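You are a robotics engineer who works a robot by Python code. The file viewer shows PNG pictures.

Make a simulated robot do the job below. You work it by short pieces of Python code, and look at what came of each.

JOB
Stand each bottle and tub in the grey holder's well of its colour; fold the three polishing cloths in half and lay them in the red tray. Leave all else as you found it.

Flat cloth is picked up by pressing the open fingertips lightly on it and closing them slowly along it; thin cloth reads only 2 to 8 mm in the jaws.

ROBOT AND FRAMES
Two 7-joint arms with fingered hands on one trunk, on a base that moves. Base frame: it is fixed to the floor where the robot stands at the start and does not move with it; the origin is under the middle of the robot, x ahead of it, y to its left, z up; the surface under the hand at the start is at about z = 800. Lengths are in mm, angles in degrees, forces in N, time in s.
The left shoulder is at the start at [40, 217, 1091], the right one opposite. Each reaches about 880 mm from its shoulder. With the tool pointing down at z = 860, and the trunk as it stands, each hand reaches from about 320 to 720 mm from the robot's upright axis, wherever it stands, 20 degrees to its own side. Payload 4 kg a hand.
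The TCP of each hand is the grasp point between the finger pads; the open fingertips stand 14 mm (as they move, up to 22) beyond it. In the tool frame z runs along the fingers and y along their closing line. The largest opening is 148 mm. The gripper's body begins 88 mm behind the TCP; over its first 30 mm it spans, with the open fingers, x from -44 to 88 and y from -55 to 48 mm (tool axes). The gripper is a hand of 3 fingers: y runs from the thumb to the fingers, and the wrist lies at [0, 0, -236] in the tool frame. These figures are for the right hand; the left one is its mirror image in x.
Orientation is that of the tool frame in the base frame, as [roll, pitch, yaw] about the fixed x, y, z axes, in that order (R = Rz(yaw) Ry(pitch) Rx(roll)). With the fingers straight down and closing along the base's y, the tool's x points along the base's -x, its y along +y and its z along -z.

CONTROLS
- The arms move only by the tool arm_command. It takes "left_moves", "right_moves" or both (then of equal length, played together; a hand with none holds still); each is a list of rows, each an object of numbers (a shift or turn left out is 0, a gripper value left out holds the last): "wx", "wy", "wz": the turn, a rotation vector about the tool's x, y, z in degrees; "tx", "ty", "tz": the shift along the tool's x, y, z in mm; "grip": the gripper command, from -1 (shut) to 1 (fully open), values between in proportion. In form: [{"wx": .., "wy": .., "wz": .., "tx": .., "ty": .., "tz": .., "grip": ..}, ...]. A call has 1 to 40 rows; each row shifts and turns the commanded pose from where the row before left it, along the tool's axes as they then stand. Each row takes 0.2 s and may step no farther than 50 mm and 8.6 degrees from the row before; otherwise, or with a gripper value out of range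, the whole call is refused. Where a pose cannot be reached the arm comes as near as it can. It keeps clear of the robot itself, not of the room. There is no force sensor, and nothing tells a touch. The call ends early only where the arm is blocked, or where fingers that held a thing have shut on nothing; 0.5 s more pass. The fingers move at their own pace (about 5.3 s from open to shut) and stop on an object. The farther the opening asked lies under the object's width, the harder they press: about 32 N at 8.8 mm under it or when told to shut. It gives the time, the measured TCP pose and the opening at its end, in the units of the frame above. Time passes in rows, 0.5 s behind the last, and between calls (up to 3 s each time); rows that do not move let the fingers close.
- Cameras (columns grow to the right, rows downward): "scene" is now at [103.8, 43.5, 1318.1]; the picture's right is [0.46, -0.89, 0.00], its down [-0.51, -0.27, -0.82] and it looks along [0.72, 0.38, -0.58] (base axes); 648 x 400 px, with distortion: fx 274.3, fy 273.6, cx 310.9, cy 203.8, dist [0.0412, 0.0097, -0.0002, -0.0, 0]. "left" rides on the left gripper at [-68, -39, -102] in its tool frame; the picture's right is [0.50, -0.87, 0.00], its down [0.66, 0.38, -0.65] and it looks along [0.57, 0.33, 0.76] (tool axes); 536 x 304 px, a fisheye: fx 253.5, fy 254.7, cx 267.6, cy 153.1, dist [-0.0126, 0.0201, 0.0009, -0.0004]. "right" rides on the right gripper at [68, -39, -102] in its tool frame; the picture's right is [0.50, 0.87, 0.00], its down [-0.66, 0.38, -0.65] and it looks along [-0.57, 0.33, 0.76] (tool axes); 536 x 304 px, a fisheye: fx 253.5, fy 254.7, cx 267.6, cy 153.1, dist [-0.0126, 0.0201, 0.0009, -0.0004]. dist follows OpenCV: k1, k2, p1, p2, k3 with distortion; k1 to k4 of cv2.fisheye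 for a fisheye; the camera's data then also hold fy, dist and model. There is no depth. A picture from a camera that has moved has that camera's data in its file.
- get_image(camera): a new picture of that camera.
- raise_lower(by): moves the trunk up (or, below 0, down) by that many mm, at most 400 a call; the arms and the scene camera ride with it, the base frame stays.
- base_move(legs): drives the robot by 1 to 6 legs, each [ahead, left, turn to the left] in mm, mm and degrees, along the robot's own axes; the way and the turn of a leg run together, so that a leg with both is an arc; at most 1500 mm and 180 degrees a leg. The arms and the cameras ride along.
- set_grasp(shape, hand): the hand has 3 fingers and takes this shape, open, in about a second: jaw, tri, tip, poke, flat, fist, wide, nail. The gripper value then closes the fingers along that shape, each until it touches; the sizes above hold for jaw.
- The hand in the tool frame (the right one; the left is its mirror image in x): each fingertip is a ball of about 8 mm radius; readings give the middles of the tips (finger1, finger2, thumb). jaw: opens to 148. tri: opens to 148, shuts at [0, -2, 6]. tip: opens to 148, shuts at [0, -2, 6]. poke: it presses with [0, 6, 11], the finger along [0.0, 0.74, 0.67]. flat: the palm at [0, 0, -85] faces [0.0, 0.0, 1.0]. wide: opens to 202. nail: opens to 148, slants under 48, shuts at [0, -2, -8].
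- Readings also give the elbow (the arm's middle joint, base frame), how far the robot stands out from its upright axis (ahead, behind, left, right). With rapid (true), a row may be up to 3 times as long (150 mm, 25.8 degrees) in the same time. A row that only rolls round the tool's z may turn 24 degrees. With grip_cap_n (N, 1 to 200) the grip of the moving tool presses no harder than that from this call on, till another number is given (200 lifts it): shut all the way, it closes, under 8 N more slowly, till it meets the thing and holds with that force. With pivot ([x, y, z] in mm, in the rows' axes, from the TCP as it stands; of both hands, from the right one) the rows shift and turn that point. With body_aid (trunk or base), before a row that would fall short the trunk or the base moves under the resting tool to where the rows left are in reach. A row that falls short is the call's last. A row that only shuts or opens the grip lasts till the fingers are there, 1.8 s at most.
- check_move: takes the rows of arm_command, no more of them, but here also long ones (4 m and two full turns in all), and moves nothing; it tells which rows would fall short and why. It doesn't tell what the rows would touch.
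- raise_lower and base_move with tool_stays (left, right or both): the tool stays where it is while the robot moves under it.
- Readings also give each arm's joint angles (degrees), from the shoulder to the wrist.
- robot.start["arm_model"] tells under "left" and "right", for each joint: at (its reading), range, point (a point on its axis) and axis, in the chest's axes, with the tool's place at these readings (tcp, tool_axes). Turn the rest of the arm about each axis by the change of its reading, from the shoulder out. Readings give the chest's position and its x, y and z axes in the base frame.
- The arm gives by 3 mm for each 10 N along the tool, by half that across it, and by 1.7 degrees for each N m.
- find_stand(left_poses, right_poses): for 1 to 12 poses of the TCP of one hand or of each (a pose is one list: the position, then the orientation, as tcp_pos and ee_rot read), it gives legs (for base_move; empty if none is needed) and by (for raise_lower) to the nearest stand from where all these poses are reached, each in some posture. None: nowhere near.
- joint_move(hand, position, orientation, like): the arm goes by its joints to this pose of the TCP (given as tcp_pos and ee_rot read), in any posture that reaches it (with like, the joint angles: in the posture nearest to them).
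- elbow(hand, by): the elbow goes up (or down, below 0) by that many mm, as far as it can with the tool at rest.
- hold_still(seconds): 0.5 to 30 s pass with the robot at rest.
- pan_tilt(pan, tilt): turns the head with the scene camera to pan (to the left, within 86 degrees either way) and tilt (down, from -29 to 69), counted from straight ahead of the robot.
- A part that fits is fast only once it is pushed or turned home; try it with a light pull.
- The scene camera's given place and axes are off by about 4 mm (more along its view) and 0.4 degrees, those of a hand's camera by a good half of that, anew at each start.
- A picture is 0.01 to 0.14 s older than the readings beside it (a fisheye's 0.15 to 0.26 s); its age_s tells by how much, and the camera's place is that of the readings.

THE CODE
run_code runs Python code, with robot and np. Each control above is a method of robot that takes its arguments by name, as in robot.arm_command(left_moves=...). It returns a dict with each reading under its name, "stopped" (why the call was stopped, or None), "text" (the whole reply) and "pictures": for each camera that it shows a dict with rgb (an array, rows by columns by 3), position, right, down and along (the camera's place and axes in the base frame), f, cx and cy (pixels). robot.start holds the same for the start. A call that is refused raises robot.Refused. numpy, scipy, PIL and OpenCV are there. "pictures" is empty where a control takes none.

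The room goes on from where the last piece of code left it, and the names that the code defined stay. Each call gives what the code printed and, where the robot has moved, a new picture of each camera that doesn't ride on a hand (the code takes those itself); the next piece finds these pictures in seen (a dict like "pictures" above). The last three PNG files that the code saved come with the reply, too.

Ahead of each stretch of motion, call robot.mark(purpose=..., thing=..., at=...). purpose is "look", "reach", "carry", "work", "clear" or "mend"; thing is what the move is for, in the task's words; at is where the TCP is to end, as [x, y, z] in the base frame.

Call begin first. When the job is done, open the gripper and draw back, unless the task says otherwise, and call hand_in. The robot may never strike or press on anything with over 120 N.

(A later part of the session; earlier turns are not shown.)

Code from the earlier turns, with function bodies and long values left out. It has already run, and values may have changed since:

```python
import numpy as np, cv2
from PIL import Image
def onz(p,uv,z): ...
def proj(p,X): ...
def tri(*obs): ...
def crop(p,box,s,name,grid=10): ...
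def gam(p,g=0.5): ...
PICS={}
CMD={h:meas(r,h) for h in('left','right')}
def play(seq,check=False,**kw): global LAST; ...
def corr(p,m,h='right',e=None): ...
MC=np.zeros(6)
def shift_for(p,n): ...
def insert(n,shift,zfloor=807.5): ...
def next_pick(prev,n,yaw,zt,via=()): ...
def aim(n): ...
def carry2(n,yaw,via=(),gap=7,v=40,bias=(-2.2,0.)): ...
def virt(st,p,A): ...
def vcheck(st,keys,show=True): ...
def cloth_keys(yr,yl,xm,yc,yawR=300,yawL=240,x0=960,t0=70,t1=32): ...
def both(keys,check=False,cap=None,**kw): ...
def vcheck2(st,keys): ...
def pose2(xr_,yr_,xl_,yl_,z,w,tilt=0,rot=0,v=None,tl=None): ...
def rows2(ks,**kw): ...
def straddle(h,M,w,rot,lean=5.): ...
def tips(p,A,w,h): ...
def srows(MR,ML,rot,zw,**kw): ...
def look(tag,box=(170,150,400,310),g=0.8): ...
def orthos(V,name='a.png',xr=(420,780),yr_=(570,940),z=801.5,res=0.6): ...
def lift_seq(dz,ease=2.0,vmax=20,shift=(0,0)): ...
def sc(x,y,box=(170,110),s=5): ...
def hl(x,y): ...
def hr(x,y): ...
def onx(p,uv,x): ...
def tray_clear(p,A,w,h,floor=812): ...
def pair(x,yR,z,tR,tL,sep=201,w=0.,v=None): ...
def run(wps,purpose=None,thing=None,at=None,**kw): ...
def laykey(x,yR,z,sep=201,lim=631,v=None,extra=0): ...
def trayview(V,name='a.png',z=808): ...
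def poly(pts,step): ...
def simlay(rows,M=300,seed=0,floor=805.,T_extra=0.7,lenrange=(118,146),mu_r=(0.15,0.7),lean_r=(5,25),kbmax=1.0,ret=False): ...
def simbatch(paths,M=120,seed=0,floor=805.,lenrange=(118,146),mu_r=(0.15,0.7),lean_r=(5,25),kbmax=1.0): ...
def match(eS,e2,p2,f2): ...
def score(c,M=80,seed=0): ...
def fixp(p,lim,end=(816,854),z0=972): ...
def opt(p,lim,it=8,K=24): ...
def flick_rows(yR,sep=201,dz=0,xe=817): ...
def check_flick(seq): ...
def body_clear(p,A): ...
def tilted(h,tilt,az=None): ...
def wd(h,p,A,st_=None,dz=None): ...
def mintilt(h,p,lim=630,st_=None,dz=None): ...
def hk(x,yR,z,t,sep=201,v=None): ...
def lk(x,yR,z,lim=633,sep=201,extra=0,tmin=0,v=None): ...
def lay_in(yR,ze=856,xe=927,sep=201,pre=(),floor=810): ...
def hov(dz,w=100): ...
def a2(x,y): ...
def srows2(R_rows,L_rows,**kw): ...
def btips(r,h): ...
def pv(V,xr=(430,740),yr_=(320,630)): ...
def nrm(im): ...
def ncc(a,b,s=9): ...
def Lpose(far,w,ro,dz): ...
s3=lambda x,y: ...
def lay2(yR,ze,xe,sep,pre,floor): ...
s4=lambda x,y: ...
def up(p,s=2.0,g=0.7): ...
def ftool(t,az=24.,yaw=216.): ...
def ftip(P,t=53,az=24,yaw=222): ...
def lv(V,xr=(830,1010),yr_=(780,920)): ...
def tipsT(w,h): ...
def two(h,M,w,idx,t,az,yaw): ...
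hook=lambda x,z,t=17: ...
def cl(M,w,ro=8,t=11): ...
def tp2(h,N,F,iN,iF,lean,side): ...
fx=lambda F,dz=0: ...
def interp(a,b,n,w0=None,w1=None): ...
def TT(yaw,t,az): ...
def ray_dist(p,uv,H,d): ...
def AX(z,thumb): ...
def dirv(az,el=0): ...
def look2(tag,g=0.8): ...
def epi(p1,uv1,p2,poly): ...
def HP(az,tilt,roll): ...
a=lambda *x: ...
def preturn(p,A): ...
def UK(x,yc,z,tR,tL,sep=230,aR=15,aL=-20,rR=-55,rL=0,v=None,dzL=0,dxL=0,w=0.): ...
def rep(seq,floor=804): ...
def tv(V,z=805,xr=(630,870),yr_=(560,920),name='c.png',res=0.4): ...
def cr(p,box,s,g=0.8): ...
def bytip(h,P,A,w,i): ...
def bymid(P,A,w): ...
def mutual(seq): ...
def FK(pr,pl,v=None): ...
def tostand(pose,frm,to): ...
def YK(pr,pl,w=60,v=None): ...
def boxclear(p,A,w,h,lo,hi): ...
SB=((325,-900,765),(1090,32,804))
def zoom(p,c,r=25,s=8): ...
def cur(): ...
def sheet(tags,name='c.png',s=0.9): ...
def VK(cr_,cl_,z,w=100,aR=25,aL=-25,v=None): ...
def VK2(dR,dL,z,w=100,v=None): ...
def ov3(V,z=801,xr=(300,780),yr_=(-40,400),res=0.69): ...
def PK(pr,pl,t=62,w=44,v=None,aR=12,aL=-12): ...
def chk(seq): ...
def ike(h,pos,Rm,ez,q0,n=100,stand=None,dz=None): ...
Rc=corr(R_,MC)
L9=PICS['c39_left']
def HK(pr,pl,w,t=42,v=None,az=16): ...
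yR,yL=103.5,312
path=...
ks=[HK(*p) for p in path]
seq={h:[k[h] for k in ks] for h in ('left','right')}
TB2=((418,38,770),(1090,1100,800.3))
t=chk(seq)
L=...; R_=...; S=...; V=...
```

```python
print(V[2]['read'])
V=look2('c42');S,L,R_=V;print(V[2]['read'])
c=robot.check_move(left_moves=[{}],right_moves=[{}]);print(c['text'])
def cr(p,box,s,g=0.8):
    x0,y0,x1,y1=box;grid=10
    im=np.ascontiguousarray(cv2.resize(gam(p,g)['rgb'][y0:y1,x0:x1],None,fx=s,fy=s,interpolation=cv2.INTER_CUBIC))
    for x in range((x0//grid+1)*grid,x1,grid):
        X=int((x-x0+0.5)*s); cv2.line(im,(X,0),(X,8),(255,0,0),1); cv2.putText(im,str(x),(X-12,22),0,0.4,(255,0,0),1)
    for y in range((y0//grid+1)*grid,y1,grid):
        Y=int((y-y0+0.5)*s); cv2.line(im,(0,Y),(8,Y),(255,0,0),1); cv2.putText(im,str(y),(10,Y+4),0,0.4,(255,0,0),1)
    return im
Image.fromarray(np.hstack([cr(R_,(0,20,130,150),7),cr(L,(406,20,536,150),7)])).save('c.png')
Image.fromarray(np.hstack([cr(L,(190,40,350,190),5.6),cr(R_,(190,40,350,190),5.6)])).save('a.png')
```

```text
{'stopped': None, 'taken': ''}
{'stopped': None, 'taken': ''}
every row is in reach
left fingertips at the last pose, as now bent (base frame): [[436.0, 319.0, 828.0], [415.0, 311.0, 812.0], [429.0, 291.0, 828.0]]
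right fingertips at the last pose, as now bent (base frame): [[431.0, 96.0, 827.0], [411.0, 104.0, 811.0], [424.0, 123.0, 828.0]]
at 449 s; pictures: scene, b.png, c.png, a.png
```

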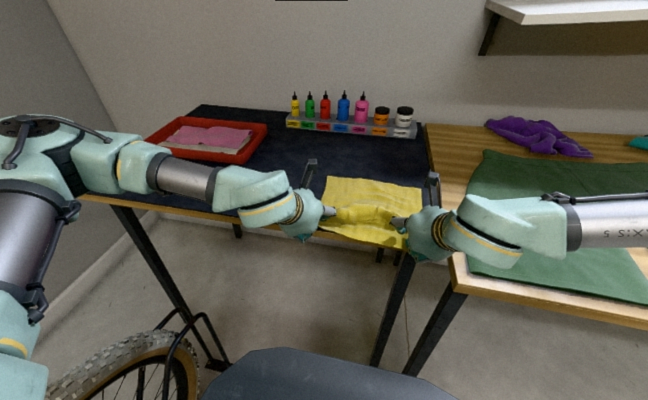

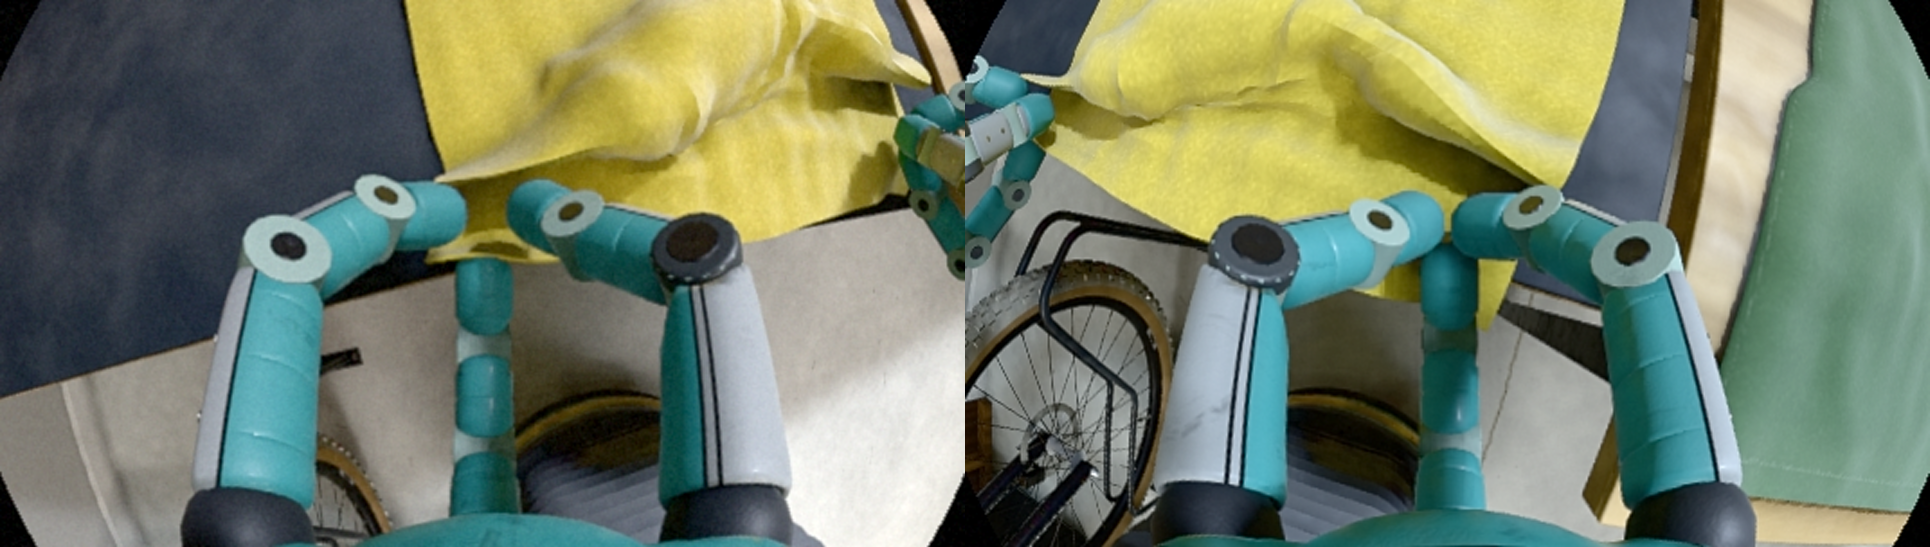

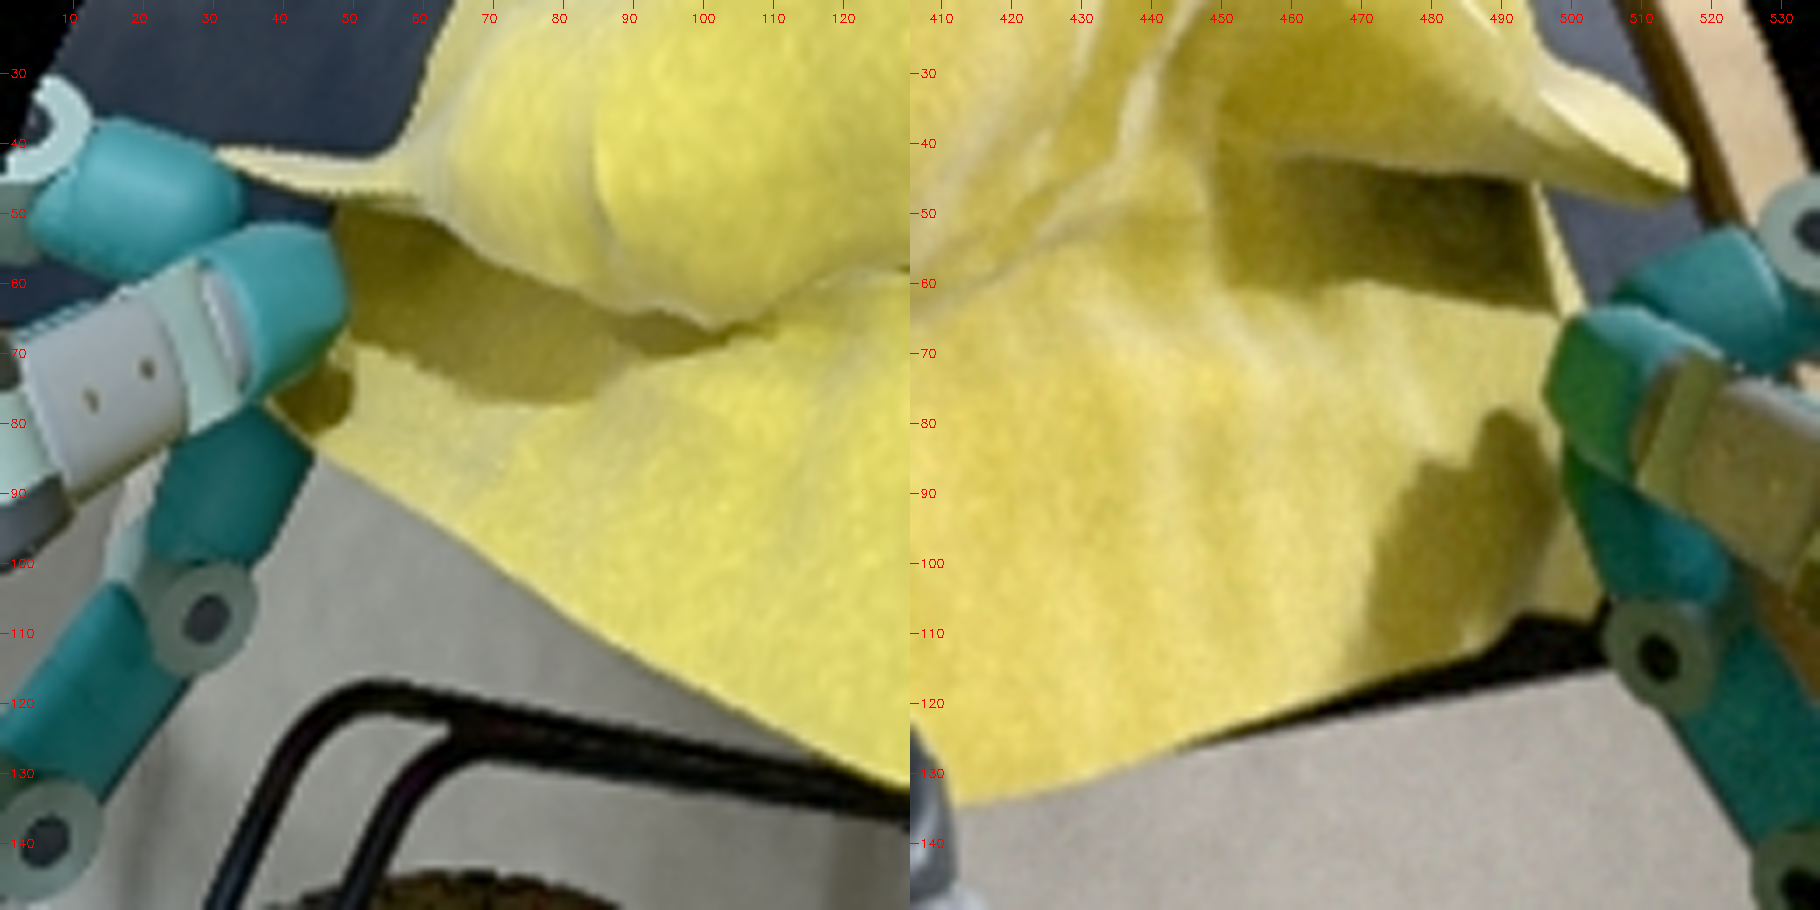

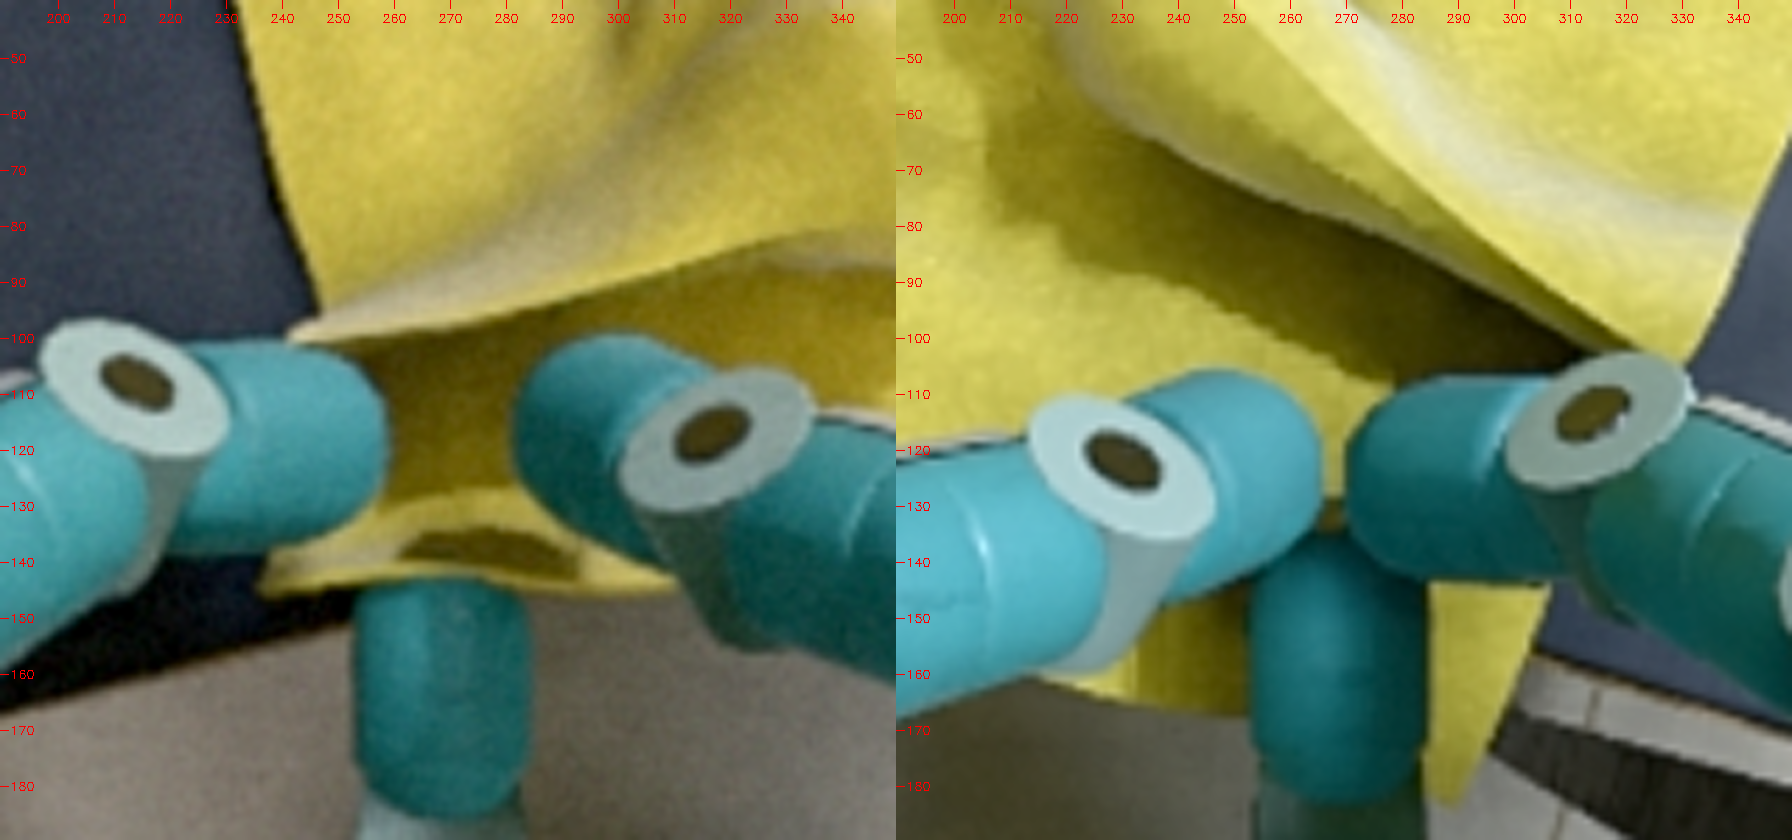

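```python
path=[((408,yR,812),(416.5,yL,811),22,13),((400,yR,814),(417,yL,811),27,7),((391,yR,813),(417,yL,811),32,0),((383,yR,808),(417,yL,811),37,0),((378,yR,800),(417,yL,811),42,0),
      ((376,yR,792),(414,yL,813),44,0),((377,yR,786),(408,yL,816),44,0),((379,yR,782),(401,yL,818),44,0),((381,yR,781),(396,yL,819),44,0),((381,yR,781),(394,yL,819),44,0)]
seq={'right':[HK(a_,b_,wr)['right'] for a_,b_,wr,wl in path],'left':[HK(a_,b_,wl)['left'] for a_,b_,wr,wl in path]}
t=chk(seq);print(t,min(boxclear(*k,'right',*SB) for k in seq['right']))
if 'every row is in reach' in t:
    robot.mark(purpose='mend',thing='yellow polishing cloth',at=seq['right'][-1][0].round().tolist())
    r=play(seq,grip_cap_n=25);print(btips(r,'left'),btips(r,'right'))
    V=look2('c43');S,L,R_=V
    Image.fromarray(np.hstack([cr(R_,(0,0,130,130),7),cr(L,(406,20,536,150),7)])).save('c.png')
    Image.fromarray(np.hstack([cr(L,(190,40,350,190),5.6),cr(R_,(190,20,350,170),5.6)])).save('a.png')
```

```text
every row is in reach 37.8
t 451.1 10 rows right at [397.7 108.5 806.1] off [-0.9 -0.   0.6] ang [ 0.2  0.  -0.1] w 44.4 q [101, 36, -112, 131, -162, 82, 11] elb [233.0, -201.0, 1070.0] chest [-112.4, 205.1, 1021.4]
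t 451.1 10 rows left at [395.1 310.3 829.1] off [-0.8 -1.2  0.3] ang [ 0.2 -0.2  0. ] w 0.0 q [99, 38, -105, 133, -160, 87, 3] elb [224.0, 626.0, 1063.0] chest [-112.4, 205.1, 1021.4]
[[403.6, 313.4, 827.1], [394.4, 310.9, 817.2], [399.5, 304.6, 825.5]] [[419.7, 87.8, 811.2], [380.2, 103.4, 782.2], [405.0, 137.2, 811.4]]
at 451 s; pictures: scene, b.png, c.png, a.png
```

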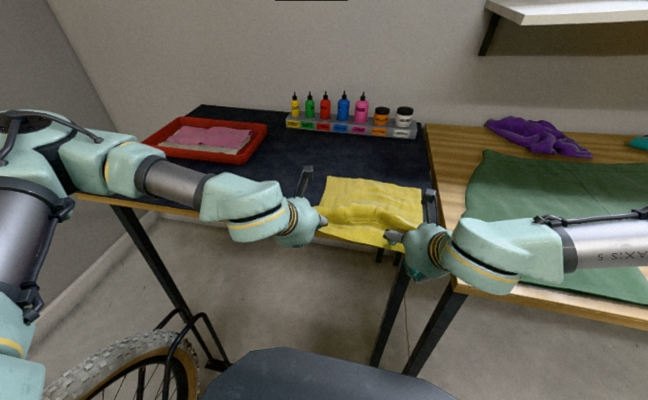

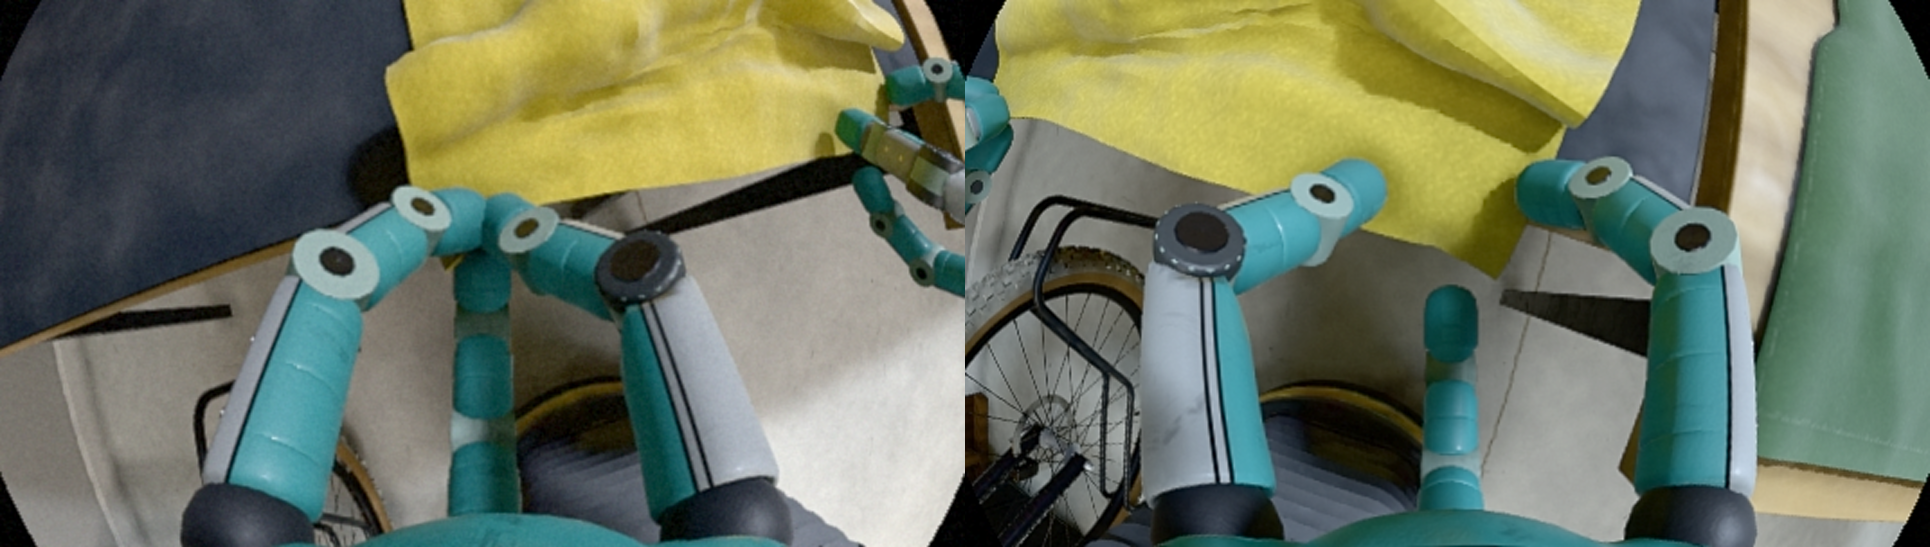

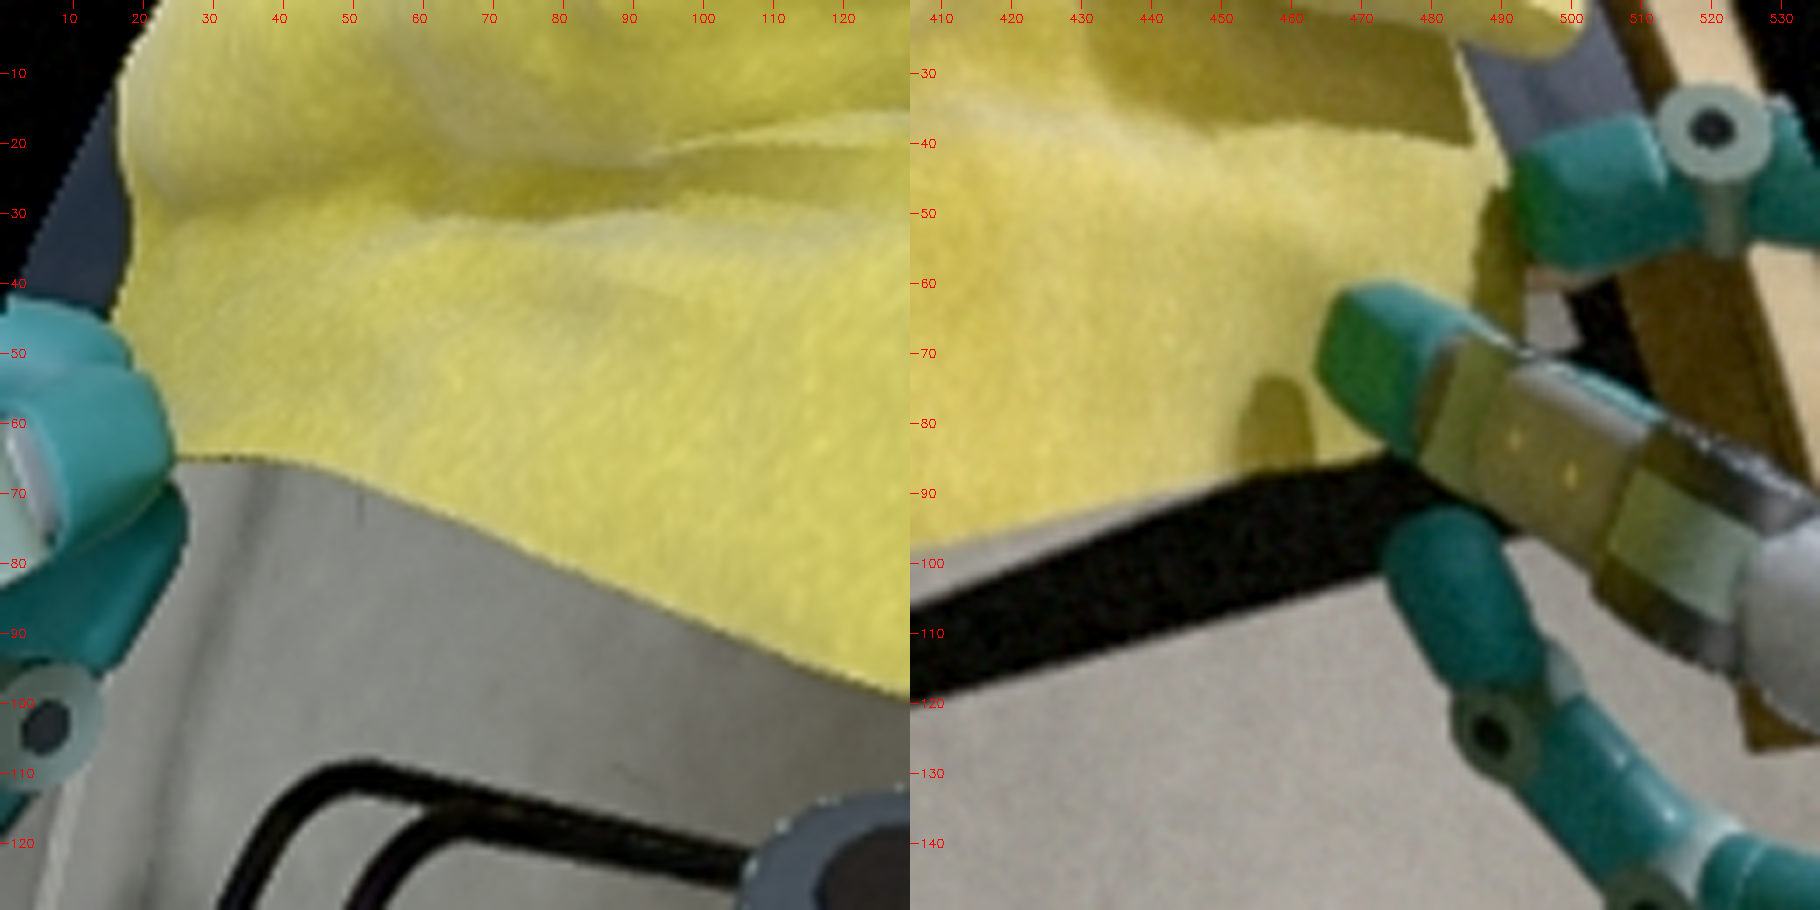

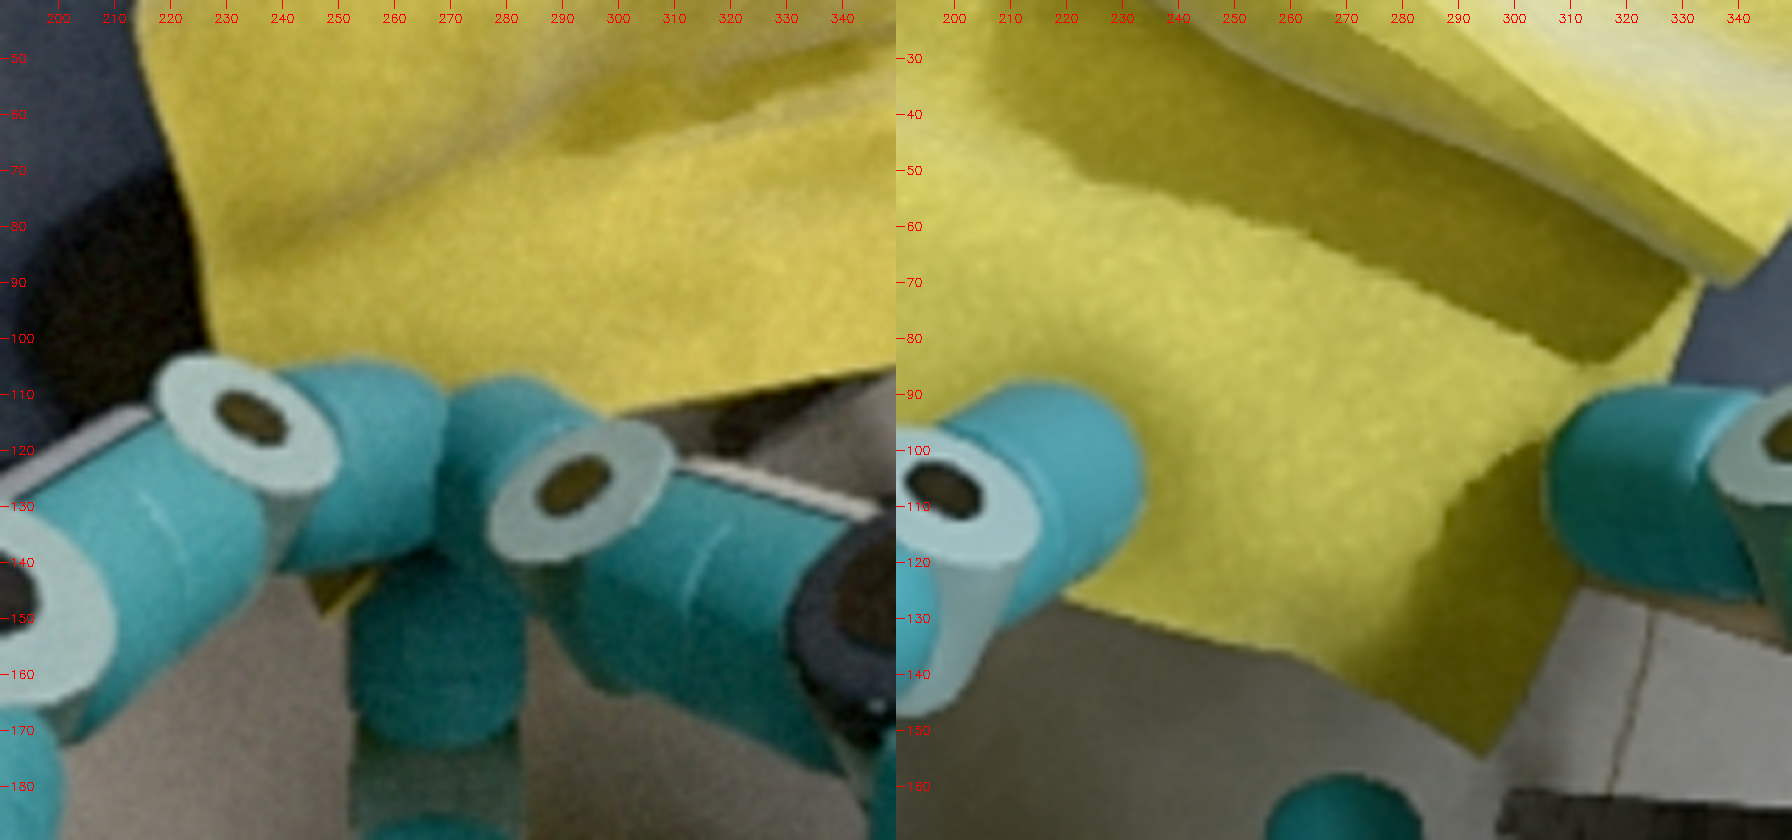

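```python
Rc=corr(R_,MC);R2=corr(PICS['c42_right'],MC);R0=corr(PICS['c40_right'],MC)
print('NR',tri((Rc,np.array([294.3,154.3])),(R2,np.array([289.,183.5])),(R0,np.array([296.,123.5]))),tri((Rc,np.array([294.3,154.3])),(R2,np.array([289.,183.5]))))
hemR=[(150,110),(220,126.5),(240,132),(260,136.5),(275,143),(294.3,154.3)]
for uv in ((410,97.5),(430,93.5),(450,88.5),(465,86.5),(474,84.5)): print(epi(L,uv,Rc,hemR))
hemL=[(298,114),(330,108),(350,105.5),(410,97.5)]
for uv in ((26,65),(45,66),(70,75),(100,87)): print('L',epi(Rc,uv,L,[(275,120)]+hemL))
print('ridge R',tri((Rc,np.array([338,70.5])),(L,np.array([496.,27.5]))))
```

```text
NR (array([396. ,  87.8, 775.4]), [[7.0, -0.1], [-2.6, -0.1], [-3.5, 0.2]]) (array([395.4,  88. , 765.4]), [[4.5, 0.8], [-4.1, -0.8]])
(array([409.6, 121.7, 680.4]), np.float64(3.6))
(array([405. , 119.4, 719.9]), np.float64(2.0))
(array([402.1, 117.5, 753.5]), np.float64(1.6))
(array([397.1, 140.8, 797.2]), np.float64(0.0))
(array([395.6, 146.9, 813.5]), np.float64(0.1))
L (array([400.7, 271.4, 833.9]), np.float64(0.1))
L (array([406.3, 286.5, 806.7]), np.float64(0.1))
L (array([404.2, 257.2, 802.7]), np.float64(0.1))
L (array([401.3, 226.3, 799.8]), np.float64(0.1))
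ridge R (array([440.4,  85.3, 814.8]), [[-0.1, 0.3], [-0.0, -0.2]])
at 451 s; pictures: none, as the robot has not moved
```

```python
for z in (800,795,790,785,780): print(z,onz(Rc,np.array([294.3,154.3]),z).round(1),onz(Rc,np.array([275,143.]),z).round(1),onz(Rc,np.array([260,136.5]),z).round(1),onz(R0,np.array([296.,123.5]),z).round(1),onz(R2,np.array([289.,183.5]),z).round(1))
print(onz(Rc,np.array([312,124.5]),800.3),onz(Rc,np.array([345,135.]),800.3), Rc['position'])
print(proj(S,[[394,87,798],[396,88,785]]));crop(gam(S,0.8),(370,205,440,270),14,'a.png',10)
```

```text
800 [393.7  94.3 800. ] [396.6 106.  800. ] [397.8 114.7 800. ] [393.4  87.  800. ] [398.4  88.5 800. ]
795 [393.9  93.9 795. ] [396.9 106.  795. ] [398.1 115.  795. ] [394.1  86.6 795. ] [398.  88. 795.]
790 [394.1  93.4 790. ] [397.3 105.9 790. ] [398.4 115.3 790. ] [394.9  86.3 790. ] [397.6  87.5 790. ]
785 [394.3  93.  785. ] [397.6 105.9 785. ] [398.8 115.6 785. ] [395.6  86.  785. ] [397.2  87.  785. ]
780 [394.5  92.5 780. ] [397.9 105.9 780. ] [399.1 115.9 780. ] [396.3  85.6 780. ] [396.8  86.4 780. ]
[411.92598403  89.42689684 800.3       ] [411.84250048  69.93202425 800.3       ] [388.36580874 106.84667347 935.89608948]
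[[417.43175873 254.01198195]
 [415.29526745 257.22091074]]
at 451 s; pictures: a.png
```

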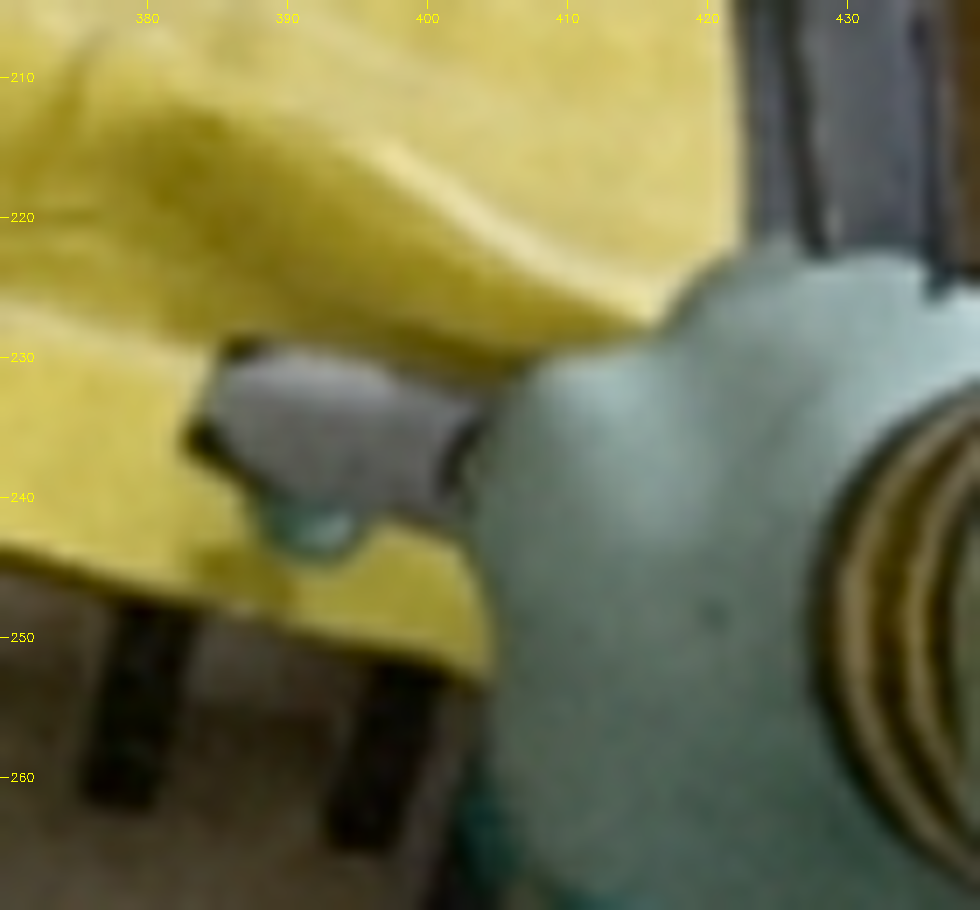

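```python
for uv in ((404,253),(398,251),(390,249),(380,246.5)): print(epi(S,uv,Rc,hemR))
```

```text
(array([397.9, 111.5, 790.2]), np.float64(0.1))
(array([397.5, 124.2, 793.8]), np.float64(0.2))
(array([397.2, 140.9, 796.3]), np.float64(0.3))
(array([396.2, 161.9, 800.1]), np.float64(0.4))
at 451 s; pictures: none, as the robot has not moved
```

```python
yR=110
pathR=[((385,106,778),47),((392,109,777),48),((399,yR,777.5),48),((402.5,yR,781),44),((404.5,yR,787),39),((405.5,yR,793),33),((406.5,yR,799),27),((407.5,yR,804),22),((408,yR,806),22)]
seq={'right':[HK(p,p,w,t=41.5)['right'] for p,w in pathR]}
t=chk(seq);print(t,[boxclear(*k,'right',*TB2) for k in seq['right']])
if 'every row is in reach' in t:
    robot.mark(purpose='mend',thing='yellow polishing cloth',at=seq['right'][-1][0].round().tolist())
    r=play(seq);print(btips(r,'left'),btips(r,'right'))
    V=look2('c44');S,L,R_=V
    Image.fromarray(np.hstack([cr(R_,(0,0,130,130),7),cr(L,(406,0,536,130),7)])).save('c.png')
    Image.fromarray(np.hstack([cr(L,(190,40,350,190),5.6),cr(R_,(190,40,350,190),5.6)])).save('a.png')
```

```text
every row is in reach [-1.5, -2.0, -1.5, 0.0, 3.0, 2.0, 1.0, 0.6, 1.0]
t 453.5 9 rows right at [416.8 113.4 823.8] off [-1.1  0.6  0.7] ang [-0.2  0.  -0.1] w 22.4 q [103, 34, -111, 127, -156, 80, 8] elb [234.0, -195.0, 1084.0] chest [-112.3, 205.2, 1020.5]
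[[404.4, 312.7, 827.2], [393.4, 312.6, 816.5], [399.6, 304.8, 825.5]] [[432.0, 101.6, 825.3], [407.6, 110.9, 806.6], [422.1, 132.2, 825.2]]
at 453 s; pictures: scene, b.png, c.png, a.png
```

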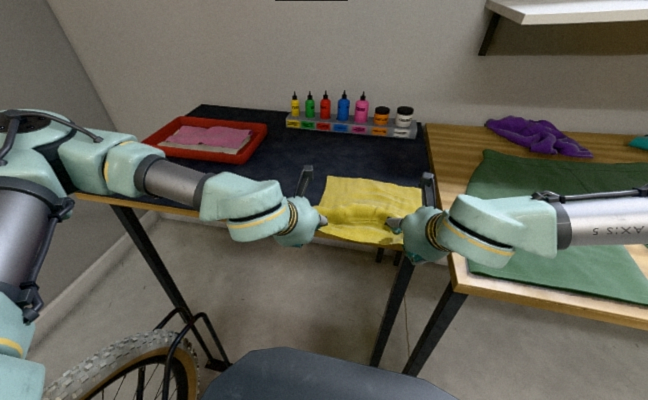

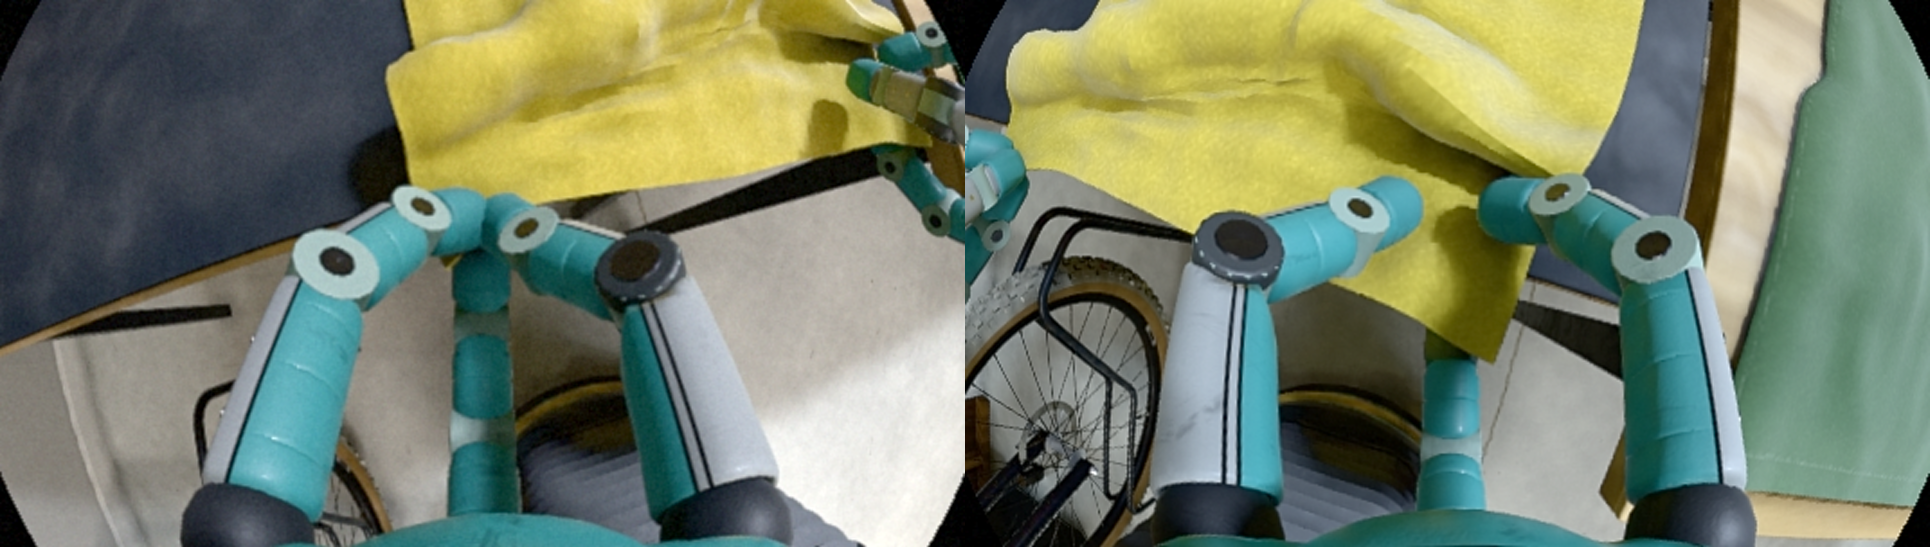

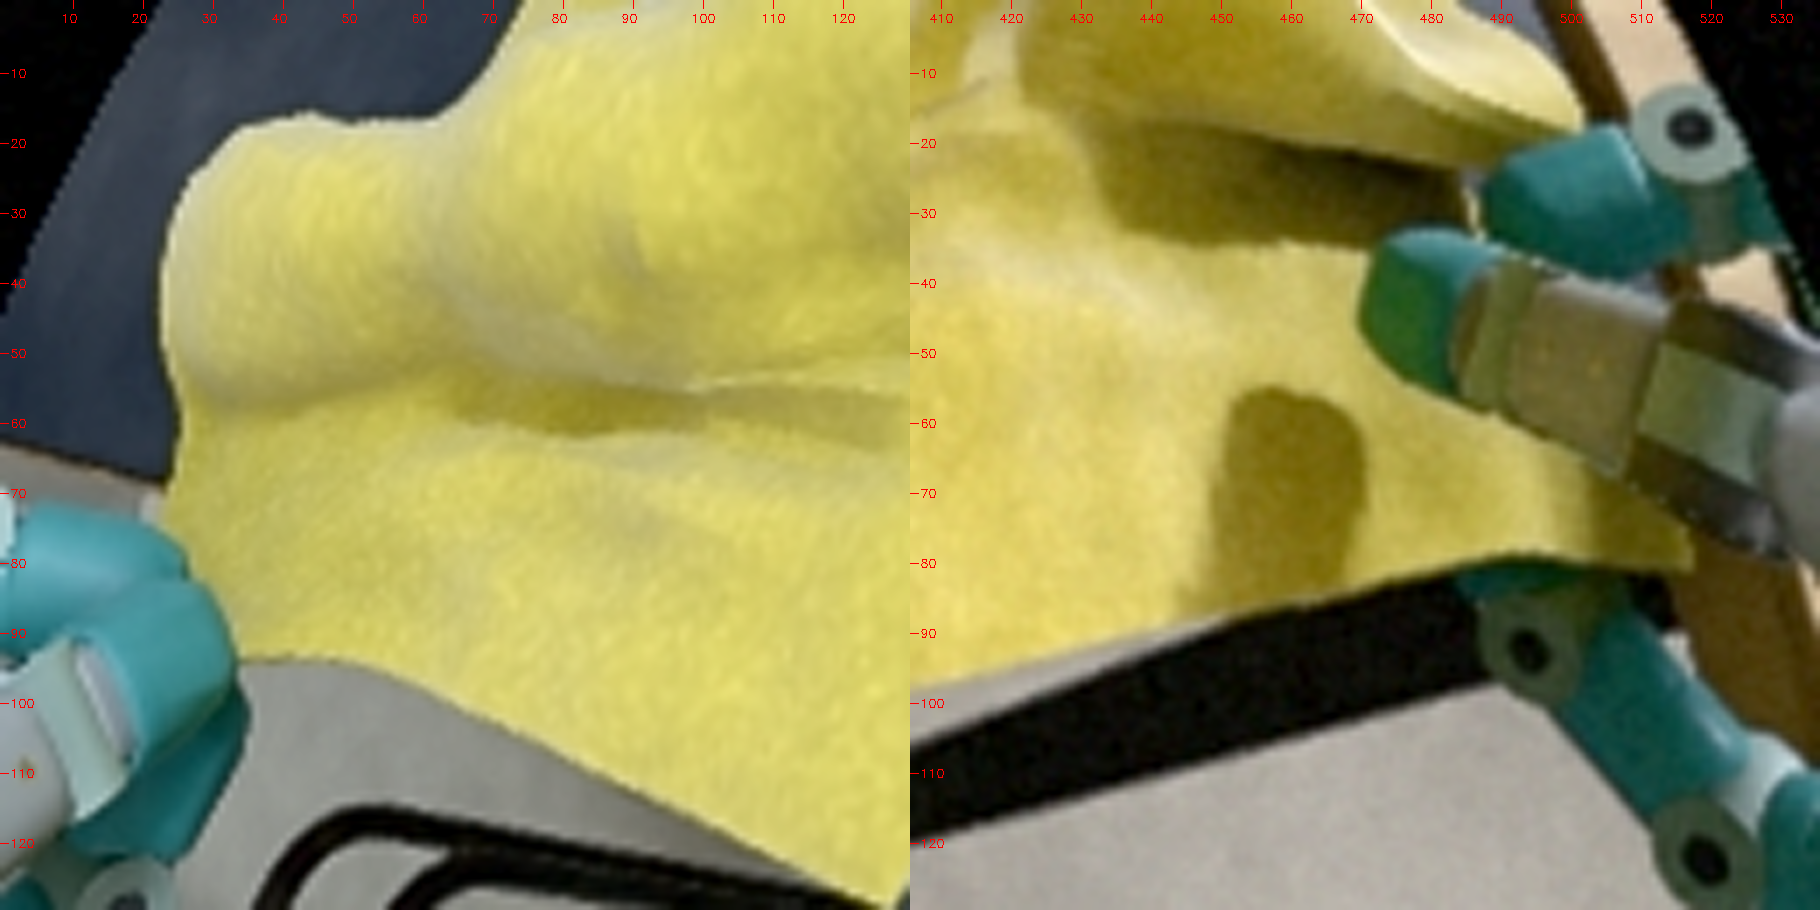

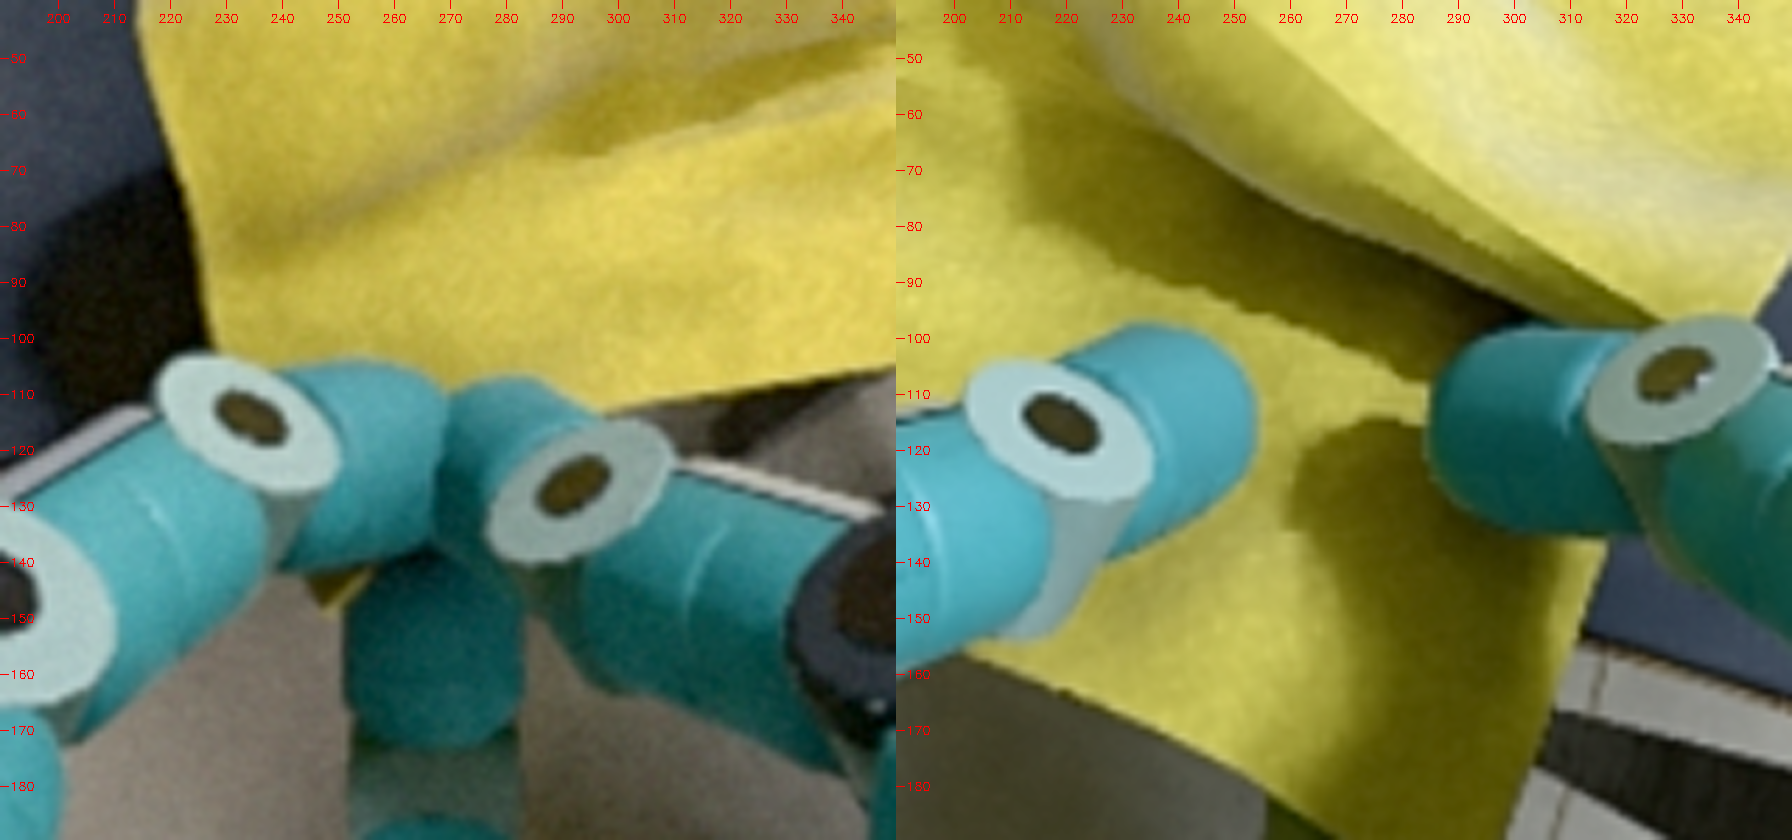

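```python
Lh=(394,312,819)
ks=[HK((408.3,yR,z),Lh,w,t=41.5) for z,w in ((806.5,16),(807,10),(807,4),(807,0),(807,0))]
for k in ks: k['left']=(*CMD['left'],0.)
for a_ in (0.12,0.35,0.62,0.86,1.0):
    pr=np.array([408.3,yR,807])*(1-a_)+a_*np.array([385,108,817]);pl=np.array(Lh)*(1-a_)+a_*np.array([378,313,819])
    ks.append(HK(pr,pl,0,t=42-3*a_))
seq={h:[k[h] for k in ks] for h in ('left','right')}
t=chk(seq);print(t)
if 'every row is in reach' in t:
    robot.mark(purpose='work',thing='yellow polishing cloth',at=seq['right'][-1][0].round().tolist())
    r=play(seq,grip_cap_n=25);print(btips(r,'left'),btips(r,'right'))
    V=look2('c45');S,L,R_=V
    ov3(V,805,(320,560),(40,380),0.53)
    Image.fromarray(np.hstack([cr(L,(190,40,350,190),5.6),cr(R_,(190,40,350,190),5.6)])).save('a.png')
```

```text
every row is in reach
t 455.9 10 rows left at [379.4 310.8 828.7] off [-0.9 -1.5  0. ] ang [-0.2 -0.1 -0. ] w 0.0 q [100, 38, -104, 134, -156, 88, 3] elb [224.0, 626.0, 1068.0] chest [-112.5, 205.2, 1020.6]
t 455.9 10 rows right at [386.1 109.3 827.4] off [-1.2  0.6  0.7] ang [-0.1 -0.1 -0.1] w 0.0 q [106, 35, -111, 132, -154, 82, 9] elb [230.0, -198.0, 1095.0] chest [-112.5, 205.2, 1020.6]
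[[388.5, 313.0, 826.4], [377.5, 312.0, 816.6], [383.6, 305.1, 824.8]] [[395.2, 107.0, 823.3], [382.1, 108.9, 814.1], [391.3, 114.6, 823.1]]
at 456 s; pictures: scene, b.png, c.png, a.png
```

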